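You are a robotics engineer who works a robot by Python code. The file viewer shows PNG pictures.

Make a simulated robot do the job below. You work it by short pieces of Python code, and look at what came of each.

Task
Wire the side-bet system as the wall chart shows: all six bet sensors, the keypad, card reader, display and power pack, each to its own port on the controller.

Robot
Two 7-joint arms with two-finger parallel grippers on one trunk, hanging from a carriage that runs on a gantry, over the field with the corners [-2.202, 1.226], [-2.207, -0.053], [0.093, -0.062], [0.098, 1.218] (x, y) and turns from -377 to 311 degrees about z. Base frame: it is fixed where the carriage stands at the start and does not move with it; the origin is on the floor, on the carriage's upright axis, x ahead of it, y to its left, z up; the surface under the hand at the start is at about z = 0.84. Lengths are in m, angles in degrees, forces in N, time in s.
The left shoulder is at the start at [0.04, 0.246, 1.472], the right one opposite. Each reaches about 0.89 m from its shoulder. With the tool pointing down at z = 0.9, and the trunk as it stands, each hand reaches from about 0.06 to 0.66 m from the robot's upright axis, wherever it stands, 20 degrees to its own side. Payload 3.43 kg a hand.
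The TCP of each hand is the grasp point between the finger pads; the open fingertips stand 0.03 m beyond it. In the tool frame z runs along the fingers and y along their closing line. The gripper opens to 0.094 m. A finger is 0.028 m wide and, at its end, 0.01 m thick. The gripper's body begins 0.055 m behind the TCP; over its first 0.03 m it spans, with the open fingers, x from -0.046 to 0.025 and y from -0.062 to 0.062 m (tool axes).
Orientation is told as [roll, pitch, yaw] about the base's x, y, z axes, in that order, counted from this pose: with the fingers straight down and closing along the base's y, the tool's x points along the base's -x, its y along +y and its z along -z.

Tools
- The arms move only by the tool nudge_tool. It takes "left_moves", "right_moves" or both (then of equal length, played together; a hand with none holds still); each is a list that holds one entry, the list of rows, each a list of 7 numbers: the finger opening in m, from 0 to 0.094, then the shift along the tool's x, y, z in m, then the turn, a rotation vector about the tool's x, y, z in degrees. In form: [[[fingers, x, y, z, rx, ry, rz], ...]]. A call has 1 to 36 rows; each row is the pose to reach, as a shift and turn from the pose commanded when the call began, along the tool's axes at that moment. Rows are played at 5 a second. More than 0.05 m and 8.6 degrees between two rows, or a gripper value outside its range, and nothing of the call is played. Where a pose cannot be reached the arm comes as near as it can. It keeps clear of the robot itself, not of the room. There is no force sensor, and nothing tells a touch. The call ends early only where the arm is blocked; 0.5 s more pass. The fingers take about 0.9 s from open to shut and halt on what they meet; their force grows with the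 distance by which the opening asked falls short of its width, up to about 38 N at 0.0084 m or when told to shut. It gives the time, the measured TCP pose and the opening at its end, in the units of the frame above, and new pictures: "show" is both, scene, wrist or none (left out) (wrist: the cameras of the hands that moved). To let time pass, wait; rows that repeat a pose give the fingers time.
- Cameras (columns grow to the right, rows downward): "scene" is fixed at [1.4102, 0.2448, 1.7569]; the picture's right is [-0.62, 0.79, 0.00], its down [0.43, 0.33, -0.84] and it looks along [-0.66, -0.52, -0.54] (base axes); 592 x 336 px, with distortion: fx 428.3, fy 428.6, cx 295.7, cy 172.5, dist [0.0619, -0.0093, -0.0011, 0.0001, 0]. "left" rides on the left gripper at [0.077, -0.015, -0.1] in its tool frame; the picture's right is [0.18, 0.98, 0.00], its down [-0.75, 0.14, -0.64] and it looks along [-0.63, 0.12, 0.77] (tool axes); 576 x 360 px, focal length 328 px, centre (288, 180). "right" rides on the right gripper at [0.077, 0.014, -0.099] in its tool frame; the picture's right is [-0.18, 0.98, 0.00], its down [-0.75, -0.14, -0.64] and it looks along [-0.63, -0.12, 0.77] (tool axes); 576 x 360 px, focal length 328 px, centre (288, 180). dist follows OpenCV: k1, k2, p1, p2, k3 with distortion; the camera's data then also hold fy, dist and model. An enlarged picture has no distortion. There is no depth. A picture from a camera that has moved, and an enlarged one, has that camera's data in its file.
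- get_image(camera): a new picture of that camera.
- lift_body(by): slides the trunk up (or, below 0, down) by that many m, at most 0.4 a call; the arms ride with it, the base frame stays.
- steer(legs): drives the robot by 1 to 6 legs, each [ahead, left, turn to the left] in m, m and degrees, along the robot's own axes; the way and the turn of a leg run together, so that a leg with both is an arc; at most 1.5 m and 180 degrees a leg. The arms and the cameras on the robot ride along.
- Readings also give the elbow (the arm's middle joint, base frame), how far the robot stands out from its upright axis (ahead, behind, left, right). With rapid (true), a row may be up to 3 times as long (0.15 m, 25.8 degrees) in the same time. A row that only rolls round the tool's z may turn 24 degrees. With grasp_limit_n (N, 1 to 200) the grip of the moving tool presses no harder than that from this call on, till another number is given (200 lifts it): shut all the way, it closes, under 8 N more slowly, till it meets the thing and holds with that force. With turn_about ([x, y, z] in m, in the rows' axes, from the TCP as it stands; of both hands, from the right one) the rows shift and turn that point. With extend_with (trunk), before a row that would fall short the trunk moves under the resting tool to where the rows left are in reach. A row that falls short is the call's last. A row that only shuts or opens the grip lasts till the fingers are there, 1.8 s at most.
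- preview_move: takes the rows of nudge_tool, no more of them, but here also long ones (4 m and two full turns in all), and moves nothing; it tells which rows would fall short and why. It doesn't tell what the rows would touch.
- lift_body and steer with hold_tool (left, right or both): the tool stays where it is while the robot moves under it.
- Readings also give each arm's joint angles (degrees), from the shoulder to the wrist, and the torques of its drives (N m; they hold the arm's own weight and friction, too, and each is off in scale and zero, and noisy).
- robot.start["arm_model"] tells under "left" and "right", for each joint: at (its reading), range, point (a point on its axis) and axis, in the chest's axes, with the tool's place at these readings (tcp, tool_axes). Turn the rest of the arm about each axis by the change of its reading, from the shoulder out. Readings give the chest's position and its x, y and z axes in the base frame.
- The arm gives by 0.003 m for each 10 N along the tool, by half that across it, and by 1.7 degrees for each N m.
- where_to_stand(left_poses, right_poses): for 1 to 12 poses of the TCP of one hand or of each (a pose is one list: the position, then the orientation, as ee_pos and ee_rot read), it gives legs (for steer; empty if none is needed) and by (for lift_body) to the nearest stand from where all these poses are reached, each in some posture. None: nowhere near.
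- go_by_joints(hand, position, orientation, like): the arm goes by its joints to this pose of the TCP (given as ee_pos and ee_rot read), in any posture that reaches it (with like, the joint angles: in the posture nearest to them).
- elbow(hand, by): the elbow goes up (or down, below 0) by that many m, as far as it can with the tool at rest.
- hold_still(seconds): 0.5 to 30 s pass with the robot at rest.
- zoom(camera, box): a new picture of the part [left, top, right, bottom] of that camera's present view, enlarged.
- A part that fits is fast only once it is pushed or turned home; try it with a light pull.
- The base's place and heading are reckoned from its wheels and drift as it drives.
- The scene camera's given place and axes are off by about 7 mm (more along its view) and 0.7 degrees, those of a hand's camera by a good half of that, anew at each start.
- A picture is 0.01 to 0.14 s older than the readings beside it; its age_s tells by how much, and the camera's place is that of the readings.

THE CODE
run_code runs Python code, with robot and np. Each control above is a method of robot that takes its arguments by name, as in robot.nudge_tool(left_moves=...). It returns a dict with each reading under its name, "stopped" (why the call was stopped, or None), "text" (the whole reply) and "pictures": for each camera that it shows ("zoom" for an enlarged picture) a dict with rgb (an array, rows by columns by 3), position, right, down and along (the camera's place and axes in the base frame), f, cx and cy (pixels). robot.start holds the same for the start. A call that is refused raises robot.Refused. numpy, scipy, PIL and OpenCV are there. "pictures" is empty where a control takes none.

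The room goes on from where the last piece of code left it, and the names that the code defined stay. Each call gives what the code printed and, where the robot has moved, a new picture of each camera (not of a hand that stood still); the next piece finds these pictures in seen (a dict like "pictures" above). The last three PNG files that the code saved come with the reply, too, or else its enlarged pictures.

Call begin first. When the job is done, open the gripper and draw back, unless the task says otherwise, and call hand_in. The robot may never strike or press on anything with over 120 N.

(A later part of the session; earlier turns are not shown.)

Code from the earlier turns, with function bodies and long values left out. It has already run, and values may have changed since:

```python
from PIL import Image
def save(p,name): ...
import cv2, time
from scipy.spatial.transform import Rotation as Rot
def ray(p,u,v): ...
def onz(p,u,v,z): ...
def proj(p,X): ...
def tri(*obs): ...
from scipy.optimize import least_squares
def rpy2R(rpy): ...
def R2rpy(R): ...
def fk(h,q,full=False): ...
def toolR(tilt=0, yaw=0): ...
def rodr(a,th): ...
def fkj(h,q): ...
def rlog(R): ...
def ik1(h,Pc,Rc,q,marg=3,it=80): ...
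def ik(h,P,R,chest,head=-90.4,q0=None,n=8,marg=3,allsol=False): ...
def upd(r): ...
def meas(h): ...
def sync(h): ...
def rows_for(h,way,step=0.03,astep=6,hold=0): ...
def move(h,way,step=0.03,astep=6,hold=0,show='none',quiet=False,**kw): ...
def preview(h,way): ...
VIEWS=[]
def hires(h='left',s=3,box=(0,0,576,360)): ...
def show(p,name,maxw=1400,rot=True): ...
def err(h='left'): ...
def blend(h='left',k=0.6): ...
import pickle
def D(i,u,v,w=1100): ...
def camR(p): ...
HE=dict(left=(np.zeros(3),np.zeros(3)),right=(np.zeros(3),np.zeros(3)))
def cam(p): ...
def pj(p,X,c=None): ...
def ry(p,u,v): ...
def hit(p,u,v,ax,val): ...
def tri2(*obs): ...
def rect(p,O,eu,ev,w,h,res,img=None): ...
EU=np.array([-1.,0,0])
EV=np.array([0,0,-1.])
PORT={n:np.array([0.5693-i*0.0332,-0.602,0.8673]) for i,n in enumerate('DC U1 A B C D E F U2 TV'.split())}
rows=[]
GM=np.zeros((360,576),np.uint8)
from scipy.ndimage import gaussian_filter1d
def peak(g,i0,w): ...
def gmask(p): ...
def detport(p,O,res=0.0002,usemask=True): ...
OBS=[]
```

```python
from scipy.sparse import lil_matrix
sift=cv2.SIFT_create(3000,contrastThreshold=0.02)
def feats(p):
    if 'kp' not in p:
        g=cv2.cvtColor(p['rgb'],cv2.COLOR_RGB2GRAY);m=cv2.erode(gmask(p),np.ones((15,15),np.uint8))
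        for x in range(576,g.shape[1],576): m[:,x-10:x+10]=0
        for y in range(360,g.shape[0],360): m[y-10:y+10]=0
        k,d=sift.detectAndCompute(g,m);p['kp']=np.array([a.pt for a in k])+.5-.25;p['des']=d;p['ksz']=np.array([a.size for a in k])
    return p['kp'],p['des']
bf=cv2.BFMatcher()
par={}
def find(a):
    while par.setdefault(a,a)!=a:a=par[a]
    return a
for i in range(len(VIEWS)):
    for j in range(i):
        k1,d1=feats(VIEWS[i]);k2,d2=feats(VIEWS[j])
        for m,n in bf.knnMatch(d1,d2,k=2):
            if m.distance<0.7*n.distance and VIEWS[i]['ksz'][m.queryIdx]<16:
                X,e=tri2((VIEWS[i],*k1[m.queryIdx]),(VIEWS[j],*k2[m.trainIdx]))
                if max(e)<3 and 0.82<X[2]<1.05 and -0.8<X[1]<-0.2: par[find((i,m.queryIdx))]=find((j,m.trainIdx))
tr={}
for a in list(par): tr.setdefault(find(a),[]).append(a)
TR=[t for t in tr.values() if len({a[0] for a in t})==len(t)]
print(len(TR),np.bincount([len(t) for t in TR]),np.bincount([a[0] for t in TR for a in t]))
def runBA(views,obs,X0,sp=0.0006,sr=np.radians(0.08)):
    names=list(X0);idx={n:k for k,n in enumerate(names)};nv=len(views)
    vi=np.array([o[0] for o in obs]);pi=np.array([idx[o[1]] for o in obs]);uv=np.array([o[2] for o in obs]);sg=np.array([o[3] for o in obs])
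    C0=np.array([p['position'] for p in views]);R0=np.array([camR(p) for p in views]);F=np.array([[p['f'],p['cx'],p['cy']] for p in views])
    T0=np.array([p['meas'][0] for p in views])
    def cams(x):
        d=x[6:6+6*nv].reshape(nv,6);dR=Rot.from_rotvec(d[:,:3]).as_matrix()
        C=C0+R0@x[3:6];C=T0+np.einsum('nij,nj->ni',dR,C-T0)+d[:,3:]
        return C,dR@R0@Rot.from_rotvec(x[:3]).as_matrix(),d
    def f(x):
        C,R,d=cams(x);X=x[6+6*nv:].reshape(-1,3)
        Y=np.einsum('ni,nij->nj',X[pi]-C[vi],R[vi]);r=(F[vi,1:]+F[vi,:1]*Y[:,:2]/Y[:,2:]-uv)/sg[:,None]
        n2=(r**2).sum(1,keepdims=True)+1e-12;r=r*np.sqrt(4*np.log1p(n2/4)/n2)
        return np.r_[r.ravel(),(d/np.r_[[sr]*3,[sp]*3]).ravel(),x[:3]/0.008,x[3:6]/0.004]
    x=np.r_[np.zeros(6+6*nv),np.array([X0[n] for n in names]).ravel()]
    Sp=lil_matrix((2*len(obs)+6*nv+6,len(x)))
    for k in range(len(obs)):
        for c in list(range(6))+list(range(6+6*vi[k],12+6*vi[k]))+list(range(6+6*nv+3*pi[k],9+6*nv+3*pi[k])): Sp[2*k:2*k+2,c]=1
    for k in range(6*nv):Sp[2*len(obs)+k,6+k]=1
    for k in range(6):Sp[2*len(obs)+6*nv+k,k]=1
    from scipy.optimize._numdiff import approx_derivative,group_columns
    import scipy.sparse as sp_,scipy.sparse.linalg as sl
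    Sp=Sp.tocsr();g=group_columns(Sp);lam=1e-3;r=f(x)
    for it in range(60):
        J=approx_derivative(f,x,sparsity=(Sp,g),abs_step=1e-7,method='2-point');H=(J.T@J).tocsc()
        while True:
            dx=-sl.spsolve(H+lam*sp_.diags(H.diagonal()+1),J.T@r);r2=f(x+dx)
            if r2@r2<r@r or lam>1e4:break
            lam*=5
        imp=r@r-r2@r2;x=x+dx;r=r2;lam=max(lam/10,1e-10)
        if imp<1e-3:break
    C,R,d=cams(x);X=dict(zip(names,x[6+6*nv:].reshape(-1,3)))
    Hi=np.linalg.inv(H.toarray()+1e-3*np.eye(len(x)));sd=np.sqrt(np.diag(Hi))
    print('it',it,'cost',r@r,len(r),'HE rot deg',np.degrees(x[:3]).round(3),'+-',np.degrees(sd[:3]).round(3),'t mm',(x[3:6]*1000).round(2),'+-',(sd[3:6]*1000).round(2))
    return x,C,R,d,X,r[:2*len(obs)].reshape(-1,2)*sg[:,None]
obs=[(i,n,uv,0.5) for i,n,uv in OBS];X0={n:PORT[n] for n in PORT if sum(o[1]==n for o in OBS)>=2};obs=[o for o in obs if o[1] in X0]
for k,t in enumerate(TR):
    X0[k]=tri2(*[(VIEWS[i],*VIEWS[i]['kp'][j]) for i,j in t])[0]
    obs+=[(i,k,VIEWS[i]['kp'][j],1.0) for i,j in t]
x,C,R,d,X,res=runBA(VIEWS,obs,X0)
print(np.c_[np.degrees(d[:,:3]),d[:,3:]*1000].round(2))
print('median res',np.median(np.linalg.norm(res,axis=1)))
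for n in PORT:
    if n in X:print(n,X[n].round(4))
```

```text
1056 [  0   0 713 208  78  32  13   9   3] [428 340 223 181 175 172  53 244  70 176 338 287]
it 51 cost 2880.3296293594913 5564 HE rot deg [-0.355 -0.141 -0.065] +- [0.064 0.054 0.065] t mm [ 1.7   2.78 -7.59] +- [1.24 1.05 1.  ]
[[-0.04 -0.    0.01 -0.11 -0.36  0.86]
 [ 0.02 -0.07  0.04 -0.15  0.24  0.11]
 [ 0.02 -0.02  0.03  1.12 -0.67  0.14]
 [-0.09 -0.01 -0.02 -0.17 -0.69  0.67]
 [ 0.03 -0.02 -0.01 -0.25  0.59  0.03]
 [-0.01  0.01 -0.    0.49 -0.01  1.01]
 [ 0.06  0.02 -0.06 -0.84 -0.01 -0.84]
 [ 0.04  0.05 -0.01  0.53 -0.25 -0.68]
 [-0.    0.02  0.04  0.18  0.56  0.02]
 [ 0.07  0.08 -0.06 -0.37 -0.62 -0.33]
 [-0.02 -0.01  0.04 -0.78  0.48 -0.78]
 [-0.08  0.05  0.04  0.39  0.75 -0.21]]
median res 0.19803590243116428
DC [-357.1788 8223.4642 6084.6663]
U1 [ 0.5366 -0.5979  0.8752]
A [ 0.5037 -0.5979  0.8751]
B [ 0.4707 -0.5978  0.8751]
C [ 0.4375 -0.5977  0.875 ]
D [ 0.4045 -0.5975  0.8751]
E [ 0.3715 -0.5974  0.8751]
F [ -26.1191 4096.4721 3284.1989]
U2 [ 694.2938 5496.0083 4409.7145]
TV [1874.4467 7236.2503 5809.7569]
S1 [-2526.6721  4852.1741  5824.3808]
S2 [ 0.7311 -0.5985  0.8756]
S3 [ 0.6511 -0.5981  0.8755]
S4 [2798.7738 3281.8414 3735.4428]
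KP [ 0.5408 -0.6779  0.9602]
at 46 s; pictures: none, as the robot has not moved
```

```python
HE['left']=(x[:3].copy(),x[3:6].copy())
for p,c,r_ in zip(VIEWS,C,R): p['C']=c;p['Rc']=r_
PORT0=dict(PORT)
for n in PORT: PORT[n]=PORT0[n]+[0.001,0.0042,0.0078]
def build():
    obs=[];X0={}
    for n in PORT:
        o=[]
        for i,p in enumerate(VIEWS):
            d=detport(p,PORT[n])
            if d is not None:o.append((i,n,pj(p,d[0]),0.4))
        if len(o)>=2: obs+=o;X0[n]=PORT[n].copy()
    for k,t in enumerate(TR):
        Xk,e=tri2(*[(VIEWS[i],*VIEWS[i]['kp'][j]) for i,j in t])
        if max(e)<0.4: X0[k]=Xk;obs+=[(i,k,VIEWS[i]['kp'][j],0.6) for i,j in t]
    return obs,X0
import inspect
obs,X0=build();print(len(obs),len(X0))
def runBA2(views,obs,X0,x0=None,sp=0.0006,sr=np.radians(0.06),iters=40):
    from scipy.optimize._numdiff import approx_derivative,group_columns
    import scipy.sparse as sp_,scipy.sparse.linalg as sl
    names=list(X0);idx={n:k for k,n in enumerate(names)};nv=len(views)
    vi=np.array([o[0] for o in obs]);pi=np.array([idx[o[1]] for o in obs]);uv=np.array([o[2] for o in obs]);sg=np.array([o[3] for o in obs])
    C0=np.array([p['position'] for p in views]);R0=np.array([camR(p) for p in views]);F=np.array([[p['f'],p['cx'],p['cy']] for p in views]);T0=np.array([p['meas'][0] for p in views])
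    def cams(x):
        d=x[6:6+6*nv].reshape(nv,6);dR=Rot.from_rotvec(d[:,:3]).as_matrix()
        C=C0+R0@x[3:6];C=T0+np.einsum('nij,nj->ni',dR,C-T0)+d[:,3:]
        return C,dR@R0@Rot.from_rotvec(x[:3]).as_matrix(),d
    def f(x,w):
        C,R,d=cams(x);X=x[6+6*nv:].reshape(-1,3)
        Y=np.einsum('ni,nij->nj',X[pi]-C[vi],R[vi]);r=(F[vi,1:]+F[vi,:1]*Y[:,:2]/Y[:,2:]-uv)/sg[:,None]*w[:,None]
        return np.r_[r.ravel(),(d/np.r_[[sr]*3,[sp]*3]).ravel(),x[:3]/0.008,x[3:6]/0.005]
    x=np.r_[np.zeros(6+6*nv),np.array([X0[n] for n in names]).ravel()]
    x[:3],x[3:6]=HE['left']
    if x0 is not None:x[:len(x0)]=x0
    rr=[];cc=[]
    for k in range(len(obs)):
        c=list(range(6))+list(range(6+6*vi[k],12+6*vi[k]))+list(range(6+6*nv+3*pi[k],9+6*nv+3*pi[k]))
        rr+=[2*k]*15+[2*k+1]*15;cc+=c+c
    rr+=list(range(2*len(obs),2*len(obs)+6*nv+6));cc+=list(range(6,6+6*nv))+list(range(6))
    Sp=sp_.csr_matrix((np.ones(len(rr)),(rr,cc)));g=group_columns(Sp);one=np.ones(len(obs))
    for it in range(iters):
        e=f(x,one)[:2*len(obs)].reshape(-1,2);c=max(2,30*0.5**it);w=1/np.sqrt(1+(e**2).sum(1)/c**2)
        r=f(x,w);J=approx_derivative(lambda y:f(y,w),x,sparsity=(Sp,g),abs_step=1e-7,method='2-point');H=(J.T@J).tocsc()+sp_.eye(len(x))*1e4
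        dx=-sl.spsolve(H.tocsc(),J.T@r);x=x+dx
        if it>6 and abs(dx[:6+6*nv]).max()<2e-6:break
    C,R,d=cams(x);X=dict(zip(names,x[6+6*nv:].reshape(-1,3)))
    E=np.zeros((len(x),6));E[:6]=np.eye(6);sd=np.sqrt(np.diag(sl.splu(H.tocsc()).solve(E)[:6]))
    print('it',it,'cost',round(r@r),len(r),'HE rot deg',np.degrees(x[:3]).round(3),'+-',np.degrees(sd[:3]).round(3),'t mm',(x[3:6]*1000).round(2),'+-',(sd[3:6]*1000).round(2))
    return x[:6+6*nv],C,R,d,X,e*sg[:,None]
x,C,R,d,X,res=runBA2(VIEWS,obs,X0,x[:6+6*len(VIEWS)])
print(np.c_[np.degrees(d[:,:3]),d[:,3:]*1000].round(2))
for n in PORT:
    if n in X:print(n,X[n].round(4),[round(float(np.linalg.norm(e)),1) for o,e in zip(obs,res) if o[1]==n])
```

```text
2479 974
it 39 cost 591 5036 HE rot deg [-0.41  -0.18  -0.075] +- [0.087 0.052 0.051] t mm [ 1.88  2.62 -7.34] +- [0.42 0.56 0.41]
[[-0.05 -0.01  0.   -0.17 -0.33  0.81]
 [ 0.02 -0.06  0.03 -0.17  0.15  0.06]
 [ 0.02 -0.01  0.    1.25 -0.6   0.2 ]
 [-0.07 -0.   -0.03 -0.12 -0.68  0.71]
 [ 0.05 -0.02  0.01 -0.24  0.56  0.11]
 [ 0.01  0.    0.    0.55 -0.07  1.12]
 [ 0.04  0.01 -0.04 -0.95 -0.   -0.93]
 [ 0.03  0.05 -0.02  0.46 -0.25 -0.68]
 [-0.01  0.02  0.03  0.18  0.73  0.12]
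 [ 0.01  0.04 -0.05 -0.49 -0.64 -0.71]
 [-0.03 -0.01  0.04 -0.8   0.53 -0.77]
 [-0.02  0.05  0.02  0.51  0.62 -0.05]]
DC [ 0.5696 -0.5986  0.875 ] [0.1, 0.1, 0.1, 0.1]
U1 [ 0.5366 -0.5985  0.875 ] [0.1, 0.1, 0.0, 0.2, 0.1]
A [ 0.5036 -0.5983  0.8751] [0.0, 0.1, 0.1, 0.0, 0.1]
B [ 0.4706 -0.5982  0.875 ] [0.1, 0.0, 0.2, 0.1, 0.1, 0.1]
C [ 0.4375 -0.5981  0.8749] [0.0, 0.1, 0.0, 0.1]
D [ 0.4044 -0.5979  0.8751] [0.1, 0.1, 0.1]
E [ 0.3715 -0.5978  0.875 ] [0.1, 0.1, 0.1]
F [ 0.3384 -0.5976  0.875 ] [0.1, 0.1]
U2 [ 0.3054 -0.5976  0.8748] [0.0, 0.0]
TV [ 0.2724 -0.5974  0.8749] [0.1, 0.1, 0.1]
S1 [ 0.8114 -0.5995  0.8752] [0.0, 0.1, 0.1]
S2 [ 0.7313 -0.5992  0.8752] [0.1, 0.0, 0.0, 0.1, 0.0, 0.0, 0.1]
S3 [ 0.6512 -0.5987  0.8753] [0.1, 0.2, 0.1, 0.1]
S4 [ 0.1907 -0.5973  0.8747] [0.0, 0.0]
KP [ 0.5407 -0.6784  0.9602] [0.1, 0.0, 0.1]
at 46 s; pictures: none, as the robot has not moved
```

```python
HE['left']=(x[:3].copy(),x[3:6].copy());XBA=x.copy()
for p,c,r_ in zip(VIEWS,C,R): p['C']=c;p['Rc']=r_
for n in PORT:
    if n in X: PORT[n]=X[n].copy()
PORT['S5']=np.array([0.1107,-0.597,0.8747]);PORT['S6']=np.array([0.0307,-0.5967,0.8747])
for n,i in (('PP',5),('CR',10)):
    O=PORT[n].copy();O[1]=-0.6784-0.004*(O[0]-0.5407);d=detport(VIEWS[i],O);PORT[n]=d[0];print(n,d)
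P3=np.array([X[k] for k in X if not isinstance(k,str)])
sel=P3[(P3[:,1]>-0.59)];print(np.sort(sel[:,2]).round(4)[::3])
def top(p,c,z,w=0.08,h=0.08,res=0.0002): return rect(p,[c[0],c[1],z],[-1,0,0],[0,1,0],w,h,res)
def grid(im,res,step=0.01,col=(255,255,0)):
    im=im.copy();H,W=im.shape[:2];k=step/res
    for i in range(-100,101):
        for j in range(-100,101):
            x,y=int(W/2+i*k),int(H/2+j*k)
            if 0<=x<W and 0<=y<H: cv2.circle(im,(x,y),2 if (i or j) else 4,col,-1)
    return im
Image.fromarray(np.vstack([np.hstack([grid(top(VIEWS[i],c,z),0.0002) for i in ii]) for c,z,ii in (((0.60,-0.53),0.855,(2,3,1)),((0.44,-0.54),0.85,(1,9,11)),((0.85,-0.55),0.852,(4,6,3)))])).save('a.png')
```

```text
PP (array([ 0.75091804, -0.6792396 ,  0.96037085]), np.float32(0.025610674), np.float32(0.022698369), 0.9262235164642334)
CR (array([ 0.32058597, -0.6775252 ,  0.96012193]), np.float32(0.025495267), np.float32(0.022602493), 0.8675379753112793)
[0.822  0.837  0.8396 0.8405 0.8423 0.8428 0.844  0.8443 0.8448 0.8455 0.8461 0.8465 0.8467 0.847  0.8476 0.848  0.8485 0.8486 0.8491 0.8492 0.8495 0.8499
 0.85   0.8503 0.8506 0.8507 0.8509 0.8509 0.8511 0.8515 0.8517 0.8518 0.8521 0.8525 0.8526 0.8531 0.8538 0.8548 0.8555 0.8623 1.045 ]
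at 46 s; pictures: a.png
```

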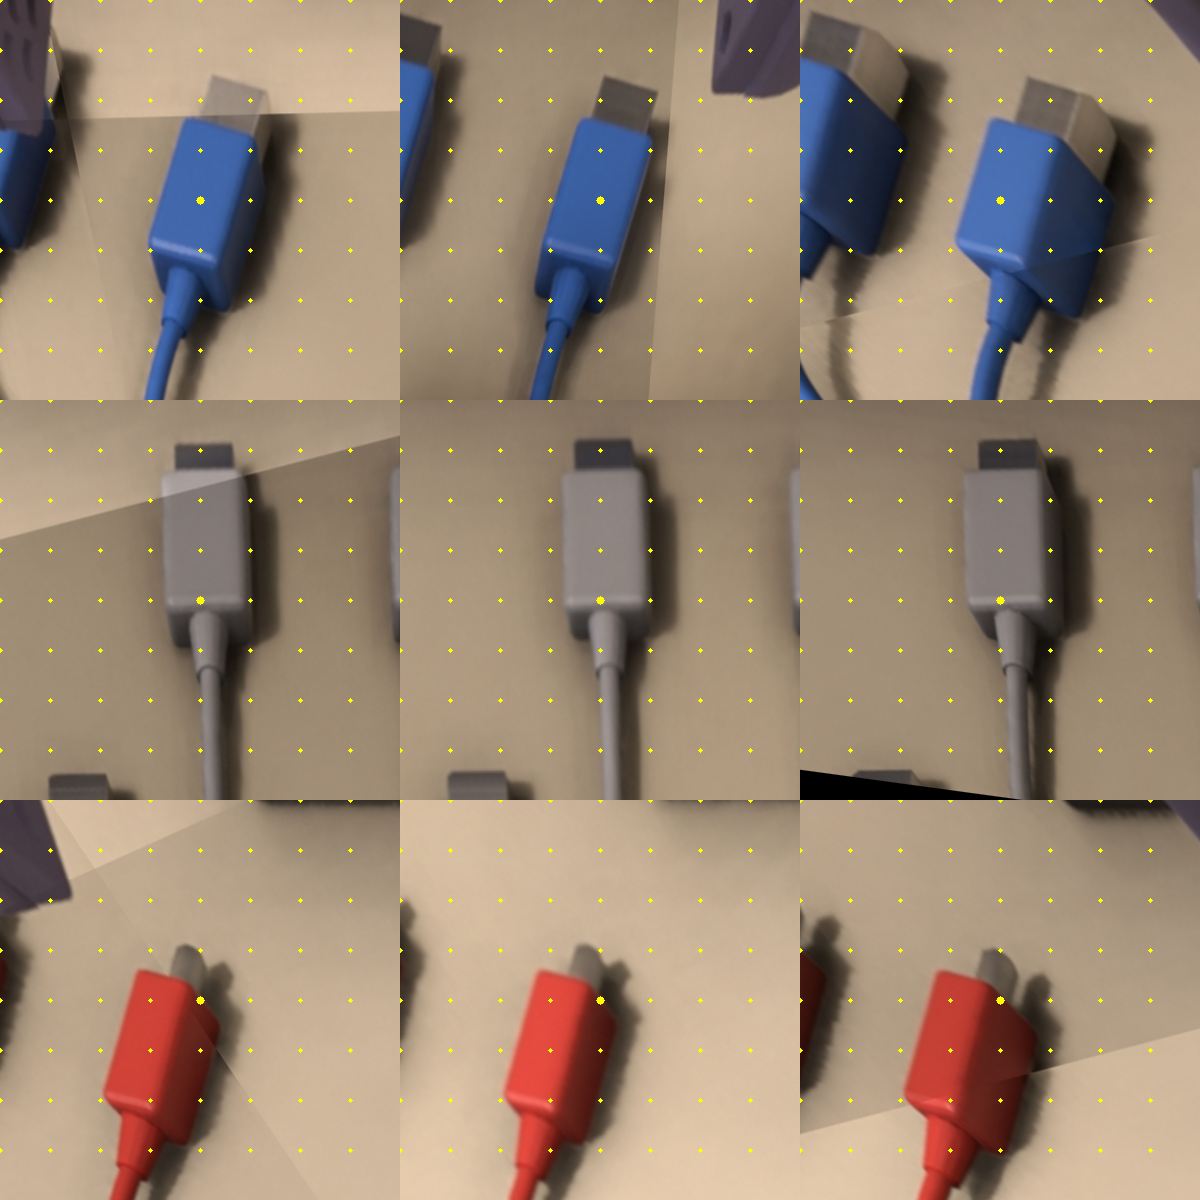

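```python
FV={}
move('left',[([0.45,-0.40,1.0],toolR(0,0))]);blend()
for g in (0.094,0.06,0.03,0.014):
    r=move('left',[(None,None,g)],hold=3,quiet=True);p=hires(s=4,box=(0,45,576,225));p['open']=r['left_opening'];FV[g]=p;print(r['left_opening'],p['rgb'].shape)
show(FV[0.094],'a.png',1800);show(FV[0.06],'b.png',1800);show(FV[0.014],'c.png',1800)
```

```text
left at [ 0.4502 -0.3996  0.9986] err mm [ 0.2  0.4 -1.4] deg [ 0.1 -0.1 -0.1] open 0.094 q [-38.2, 120.1, 17.1, 129.7, -56.6, 3.2, 145.4]  
0.094 (720, 2304, 3)
0.0597 (720, 2304, 3)
0.0301 (720, 2304, 3)
0.014 (720, 2304, 3)
at 53 s; pictures: scene, left, a.png, b.png, c.png
```

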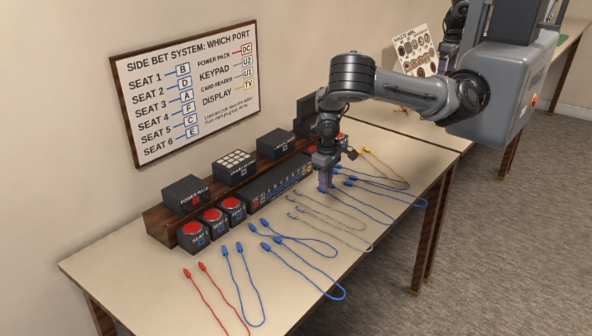

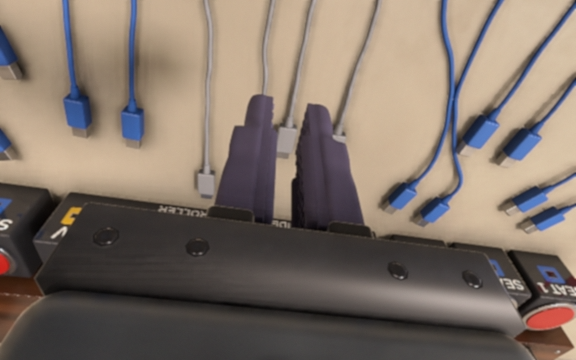

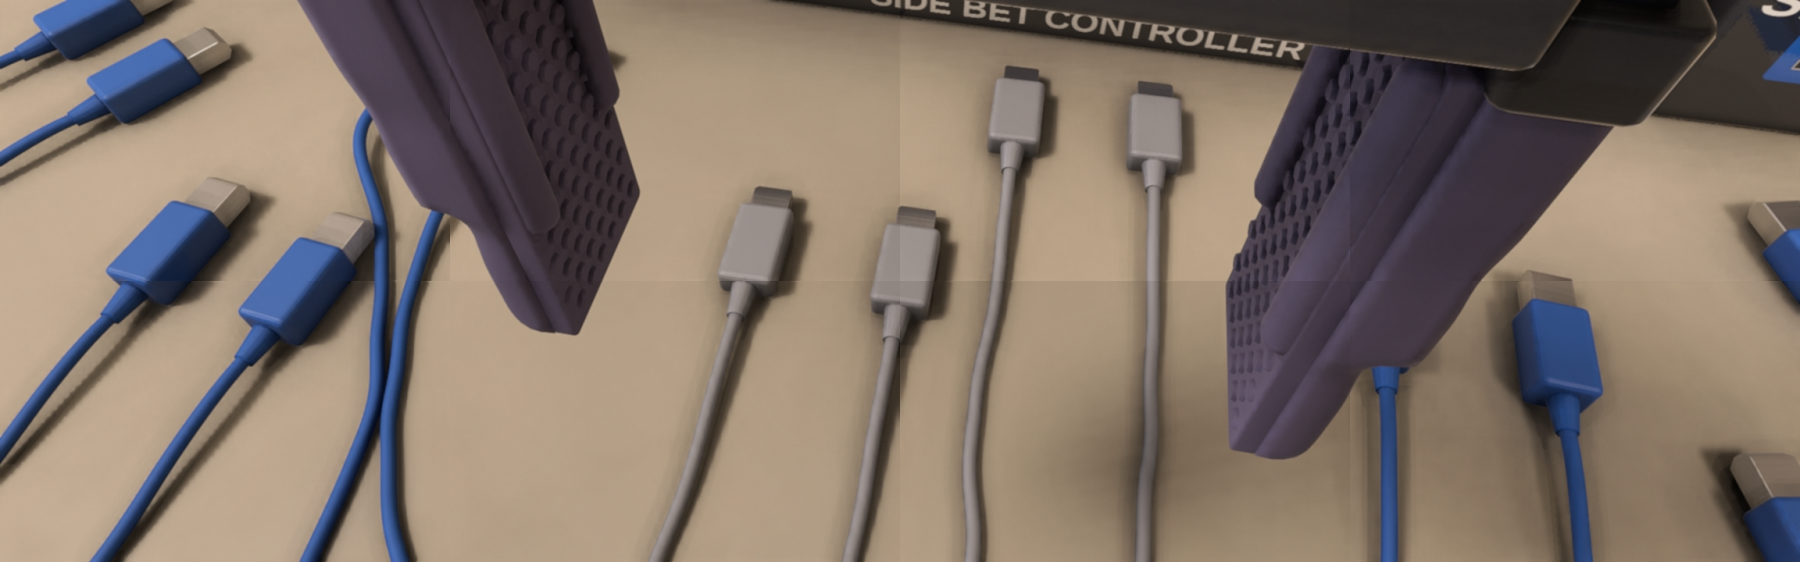

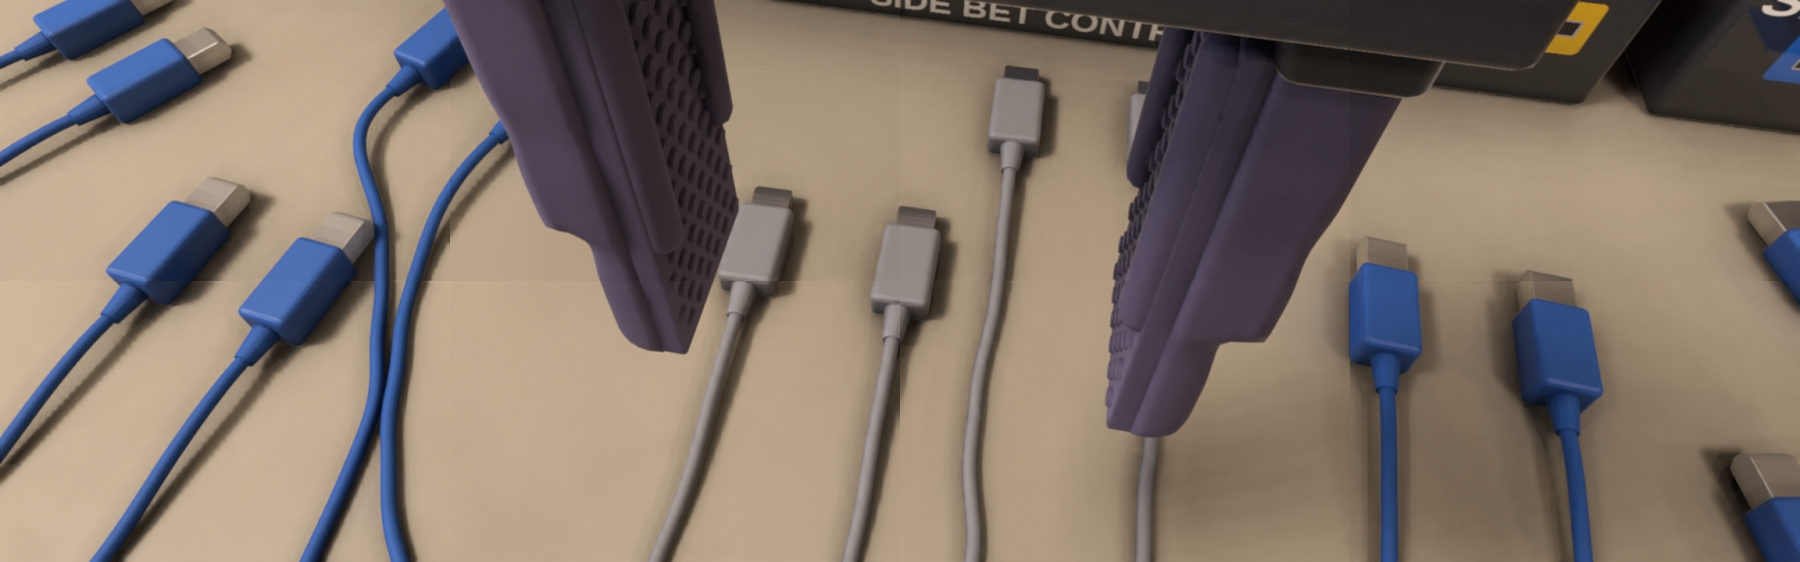

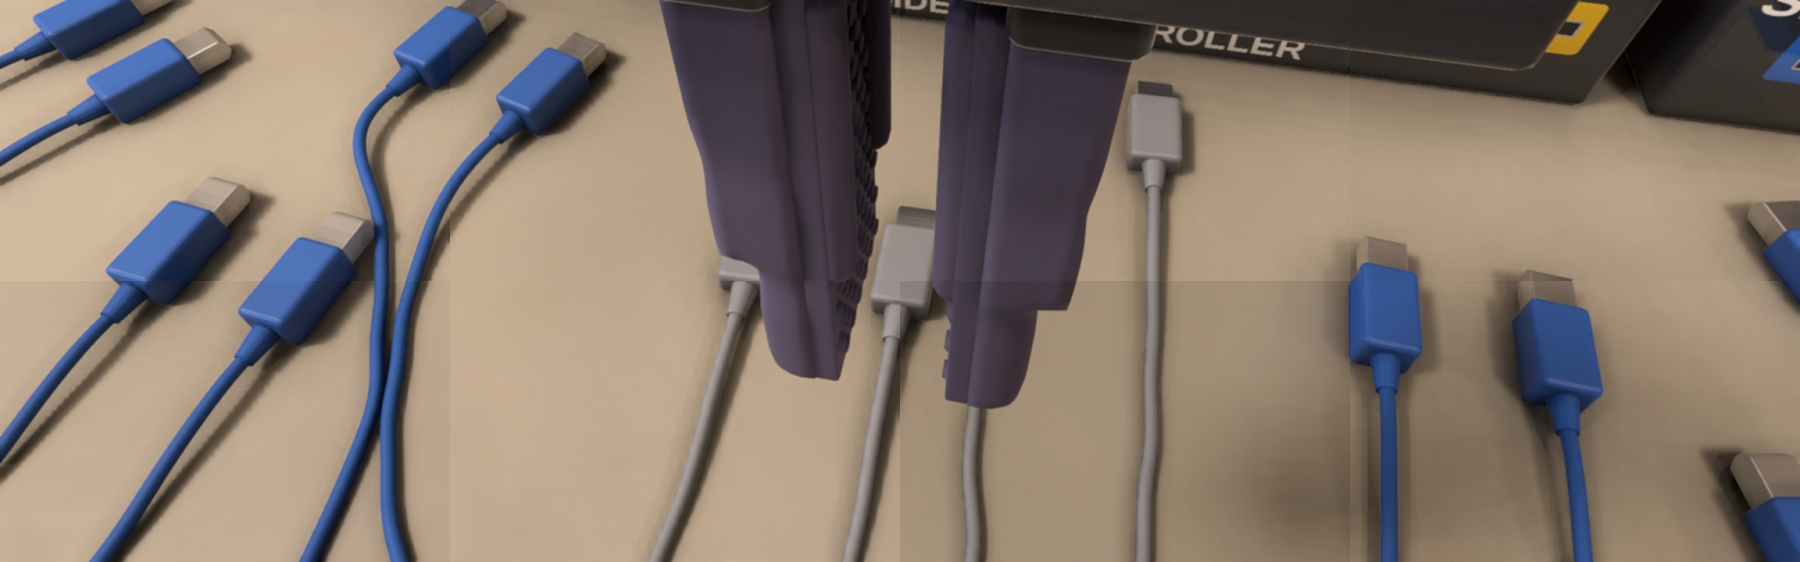

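```python
ts=[];Rs=[]
for p in VIEWS+list(FV.values()):
    P,R=p['meas'];ts.append(R.T@(np.array(p['position'])-P));Rs.append(R.T@camR(p))
print(np.mean(ts,0),np.std(ts,0)*1000,np.degrees((Rot.from_matrix(Rs)*Rot.from_matrix(Rs).mean().inv()).as_rotvec()).std(0))
Rn=Rot.from_matrix(Rs).mean().as_matrix();tn=np.mean(ts,0)
TC=tn+Rn@HE['left'][1];RC=Rn@cv2.Rodrigues(HE['left'][0])[0]
print('cam in tool',TC,RC)
def intool(p,shift=0):
    q={k:v for k,v in p.items()};q['C']=TC-np.array([0,shift,0]);q['Rc']=RC;return q
def ftri(sign,pts):
    return tri2(*[D(intool(FV[g],sign*FV[g]['open']/2),u,v,1800) for g,(u,v) in pts.items()])
print('+y near corner',ftri(1,{0.094:(577,334),0.06:(684,353),0.014:(838,379)}))
print('+y far corner',ftri(1,{0.094:(639,191),0.06:(739,207)}))
print('-y near corner',ftri(-1,{0.094:(1231,447),0.06:(1108,426),0.014:(946,399)}))
print('+y step',ftri(1,{0.094:(422,207),0.06:(548,228),0.014:(720,258)}))
print('-y step',ftri(-1,{0.094:(1419,364),0.06:(1264,342),0.014:(1066,309)}))
# side views of the fingers
ims=[]
for sg in (1,-1):
    q=intool(FV[0.094]);ims.append(grid(rect(q,[0,sg*0.047,0.015],[1,0,0],[0,0,1],0.06,0.06,0.0001),0.0001,0.005))
Image.fromarray(np.hstack(ims)).save('a.png')
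```

```text
[ 0.07750145 -0.01455376 -0.09885906] [0.77173351 0.66336279 0.87393323] [0.07987362 0.05808489 0.06759371]
cam in tool [ 0.08050781 -0.01320149 -0.10617333] [[ 0.18409896 -0.74869863 -0.6368343 ]
 [ 0.98290203  0.14243406  0.11668821]
 [ 0.00334259 -0.64742791  0.76211937]]
+y near corner (array([0.01352053, 0.00113913, 0.02935686]), [0.16, 0.28, 0.12])
+y far corner (array([-0.01319323,  0.00079022,  0.02851982]), [0.04, 0.04])
-y near corner (array([ 0.01339638, -0.00086956,  0.02959579]), [0.11, 0.13, 0.13])
+y step (array([0.01417345, 0.01458301, 0.00044068]), [0.15, 0.09, 0.21])
-y step (array([ 0.01465252, -0.01417547, -0.00110121]), [0.18, 0.15, 0.03])
at 53 s; pictures: a.png
```

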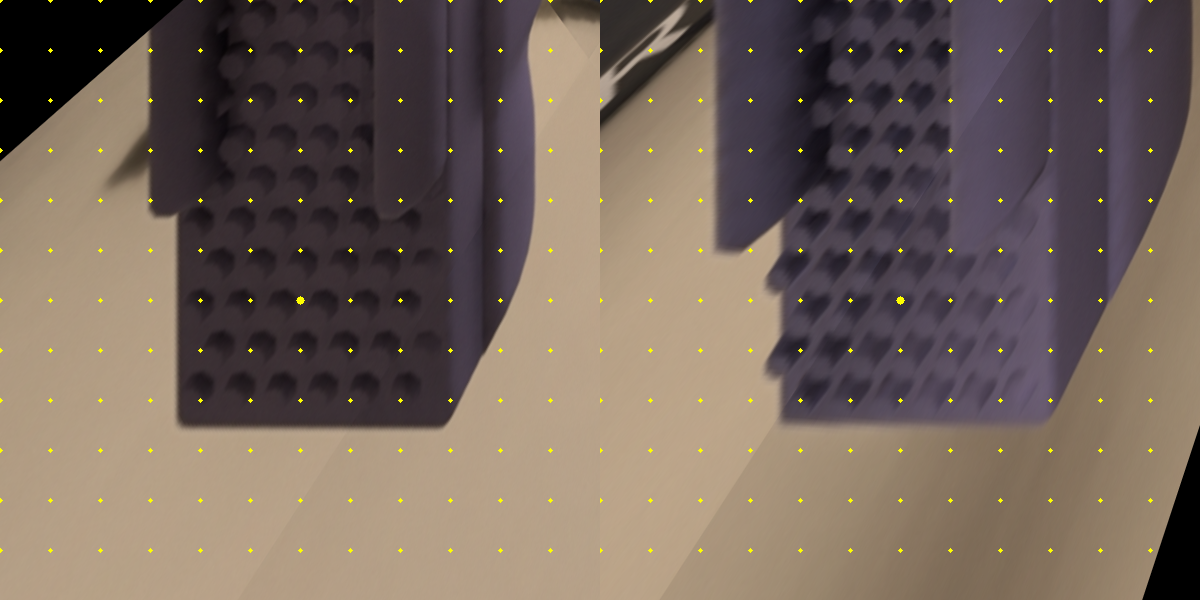

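```python
move('left',[([0.36,-0.40,1.13],toolR(0,-15),0.094)]);blend()
HE['scene']=(np.zeros(3),np.zeros(3))
def scene_hi(box=(150,120,446,336),s=4):
    tw,th=592/s,336/s
    x0,y0,x1,y1=box;nx=int(np.ceil((x1-x0)/tw));ny=int(np.ceil((y1-y0)/th));tiles=[]
    for j in range(ny):
        for i in range(nx):
            a=min(x0+i*tw*0.96,592-tw);b=min(y0+j*th*0.96,336-th)
            p=dict(robot.zoom(camera='scene',box=[a,b,a+tw,b+th])['pictures']['zoom']);p['h']='scene';tiles.append(p)
    return tiles
tl=scene_hi()
for p in tl: print(p['f'],p['cx'],p['cy'],p['rgb'].shape)
def multirect(tiles,O,eu,ev,w,h,res):
    out=None
    for p in tiles:
        im=rect(p,O,eu,ev,w,h,res);m=rect(p,O,eu,ev,w,h,res,img=np.full(p['rgb'].shape[:2],255,np.uint8))
        if out is None: out=np.zeros_like(im)
        out[m==255]=im[m==255]
    return out
Image.fromarray(multirect(tl,[0.42,-0.598,0.91],EU,EV,0.95,0.2,0.0006)).save('a.png')
```

```text
left at [ 0.3619 -0.3974  1.1314] err mm [1.9 2.6 1.4] deg [0.3 0.1 0.1] open 0.0941 q [-25.3, 131.9, 32.8, 137.5, -61.1, 24.6, 150.4]  
1708.3 579.8 209.0 (335, 592, 3)
1708.3 17.2 209.0 (335, 592, 3)
1711.7 580.4 -111.7 (335, 592, 3)
1711.7 16.6 -111.7 (335, 592, 3)
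1718.3 581.0 -316.2 (335, 592, 3)
1718.3 16.0 -316.2 (335, 592, 3)
at 55 s; pictures: scene, left, a.png
```

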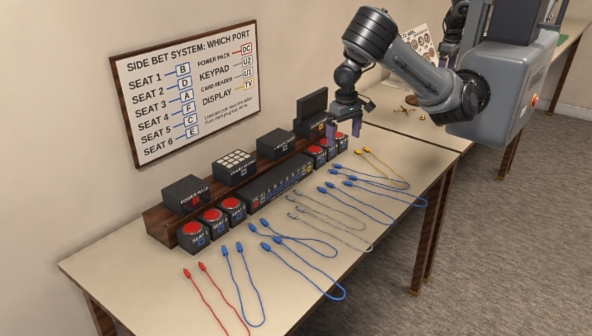

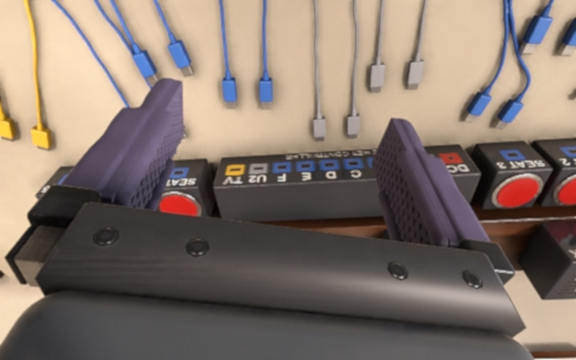

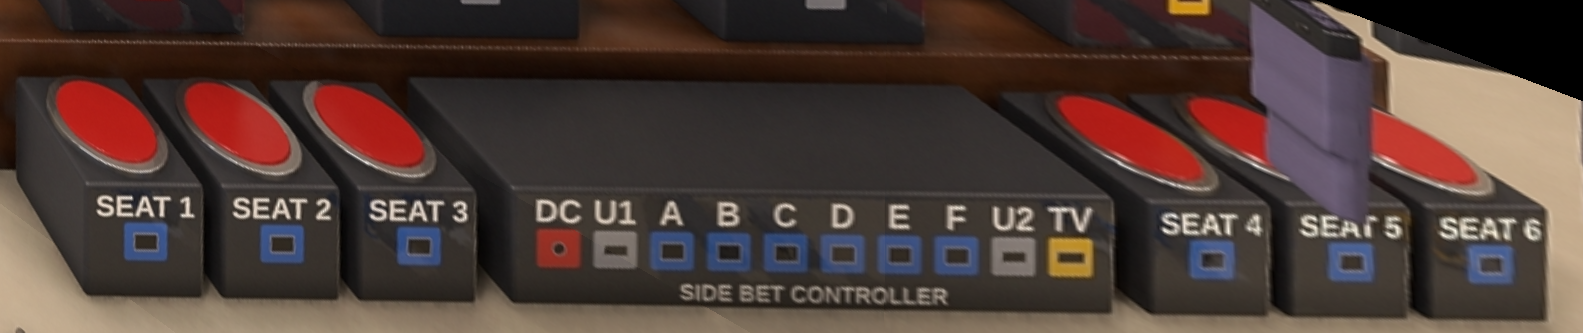

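```python
def rp(u,v,O=[0.42,-0.598,0.91],W=1583,H=333,res=0.0006): return np.array(O)+(u-W/2)*res*EU+(v-H/2)*res*EV
p0=tl[0]
so=[(p0,PORT[n],pj(p0,rp(u,v))) for n,(u,v) in dict(S1=(145,242),S3=(418,246),DC=(558,248),TV=(1071,257),S4=(1211,260)).items()]
def fitscene(so):
    def f(x):
        HE['scene']=(x[:3],x[3:]);return np.r_[np.concatenate([pj(p,X)-uv for p,X,uv in so])/0.5,x[:3]/0.015,x[3:]/0.012]
    o=least_squares(f,np.r_[HE['scene'][0],HE['scene'][1]],x_scale=0.01);r_=f(o.x);print(np.degrees(o.x[:3]),o.x[3:]*1000,(r_[:-6]*.5).round(1))
fitscene(so)
so=[]
for p in tl:
    for n in PORT:
        if n=='DP':continue
        uv=pj(p,PORT[n])
        if 30<uv[0]<562 and 30<uv[1]<305:
            d=detport(p,PORT[n],usemask=False)
            if d is not None and np.linalg.norm(d[0]-PORT[n])<0.008: so.append((p,PORT[n],pj(p,d[0])));print(n,end=' ')
fitscene(so)
def plan(name='plan.png',tiles=None):
    tiles=tiles or scene_hi()
    im=multirect(tiles,[0.43,-0.42,0.845],[-1,0,0],[0,1,0],1.1,0.6,0.0007).copy();H,W=im.shape[:2]
    for x in np.arange(-0.1,0.99,0.1):
        u=int(W/2-(x-0.43)/0.0007);cv2.putText(im,'%.1f'%x,(u-12,H-5),0,0.5,(0,255,255),1)
        for y in np.arange(-0.7,-0.13,0.1):
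            v=int(H/2+(y+0.42)/0.0007);cv2.circle(im,(u,v),2,(0,255,255),-1);cv2.putText(im,'%.1f'%y,(2,v+5),0,0.5,(0,255,255),1)
    Image.fromarray(im).save(name);return tiles
plan(tiles=tl);
```

```text
[ 0.19701027 -0.41263504 -0.2920838 ] [ 1.46477107 -2.08992029 10.59830357] [-0.1 -0.2  0.3 -0.1  0.   0.3 -0.3  0.3  0.1 -0.3]
A B C D KP CR U2 TV S4 S5 S6 S1 S2 S3 [ 0.15890542 -0.50428889 -0.29169838] [ 3.81707157 -3.19990124  8.34452993] [-0.1 -0.1  0.1 -0.3 -0.3 -0.   0.2 -0.3 -0.   0.1  0.1  0.  -0.1  0.1 -0.   0.  -0.   0.1  0.1  0.  -0.   0.1  0.   0.  -0.1  0.1  0.2  0.1]
at 55 s; pictures: plan.png
```

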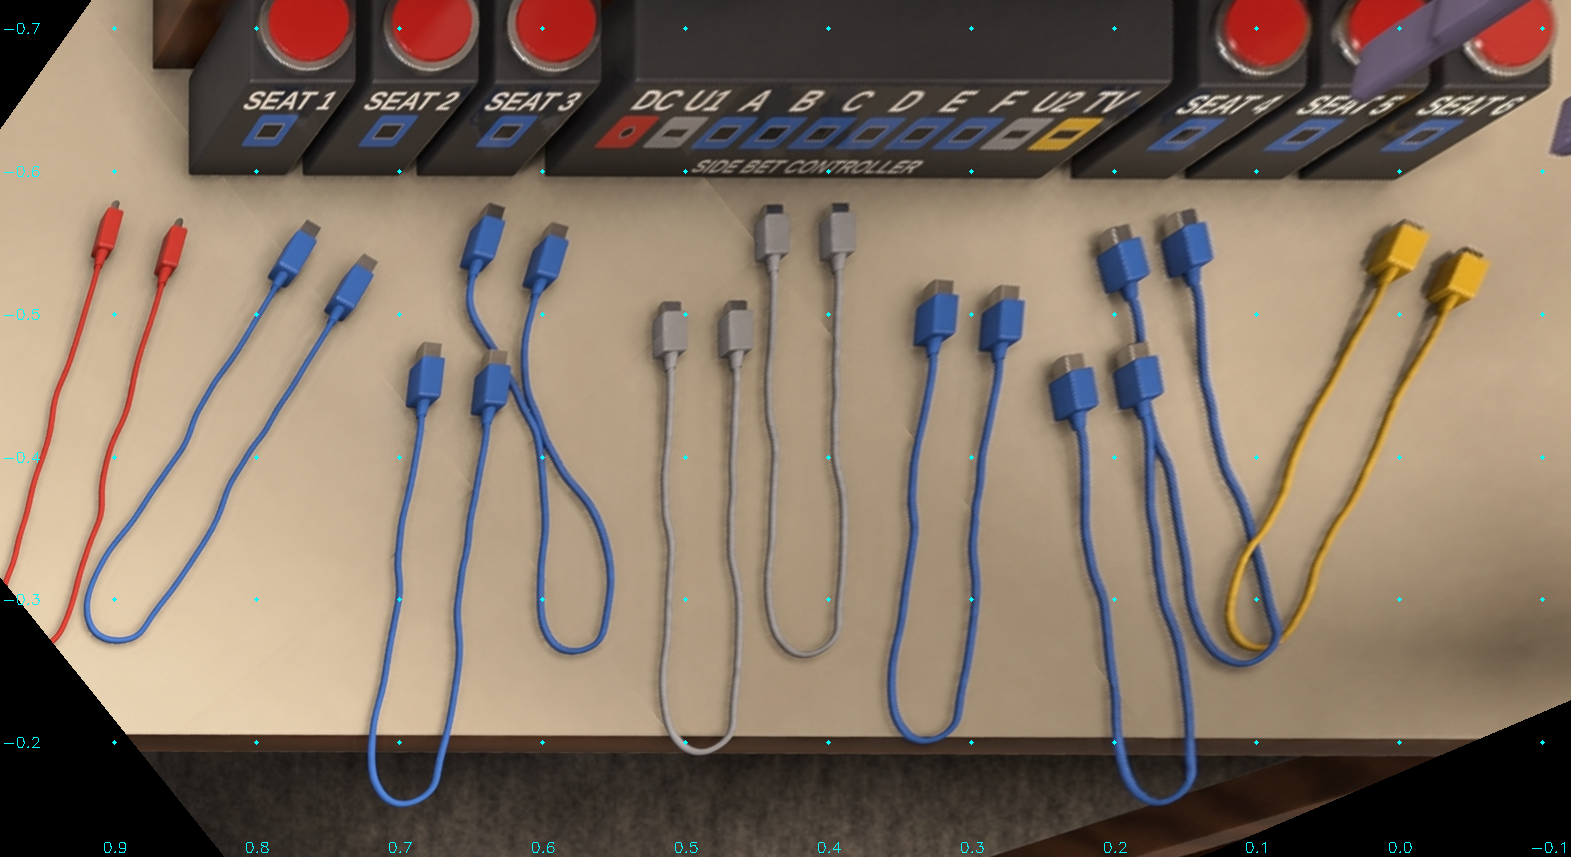

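```python
def shot(X,h='left',s=6,nx=1,ny=1):
    # zoom picture(s) centred on a world point
    P,R=meas(h);q=dict(C=P+R@TC,Rc=R@RC,f=328.,cx=288.,cy=180.);u,v=pj(q,X)
    w,hh=nx*576//s,ny*360//s
    x0=int(np.clip(u-w/2,0,576-w));y0=int(np.clip(v-hh/2,0,360-hh))
    return hires(h,s,(x0,y0,x0+w,y0+hh))
CL=[]
move('left',[([0.51,-0.45,1.0],toolR(10,0)),([0.51,-0.47,0.915],toolR(10,0))],hold=1);blend()
CL.append(shot([0.51,-0.49,0.845],ny=2));V1=hires()
move('left',[([0.60,-0.50,0.93],toolR(10,-15))],hold=1);blend()
CL.append(shot([0.60,-0.54,0.845],ny=2));V2=hires()
move('left',[([0.585,-0.49,0.93],toolR(25,25))],hold=1);blend()
CL.append(shot([0.60,-0.54,0.845],ny=2));V3=hires()
VIEWS+=[V1,V2,V3]
Image.fromarray(np.hstack([p['rgb'][::-1,::-1] for p in CL])).save('a.png');show(V3,'b.png')
```

```text
left at [ 0.5095 -0.4732  0.9169] err mm [-0.5 -3.2  1.9] deg [-0.1 -0.2  0.1] open 0.0941 q [-54.8, 118.1, 17.9, 112.3, -39.7, -5.8, 130.6]  
left at [ 0.6001 -0.5015  0.9272] err mm [ 0.1 -1.5 -2.8] deg [-0.   0.2 -0. ] open 0.0941 q [-50.3, 115.5, 11.8, 97.3, -37.3, 9.2, 102.9]  
left at [ 0.5831 -0.4897  0.9299] err mm [-1.9  0.3 -0.1] deg [-0.  -0.2 -0.1] open 0.0941 q [-47.2, 104.8, 14.2, 112.1, -39.6, -22.7, 140.9]
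at 61 s; pictures: scene, left, a.png, b.png
```

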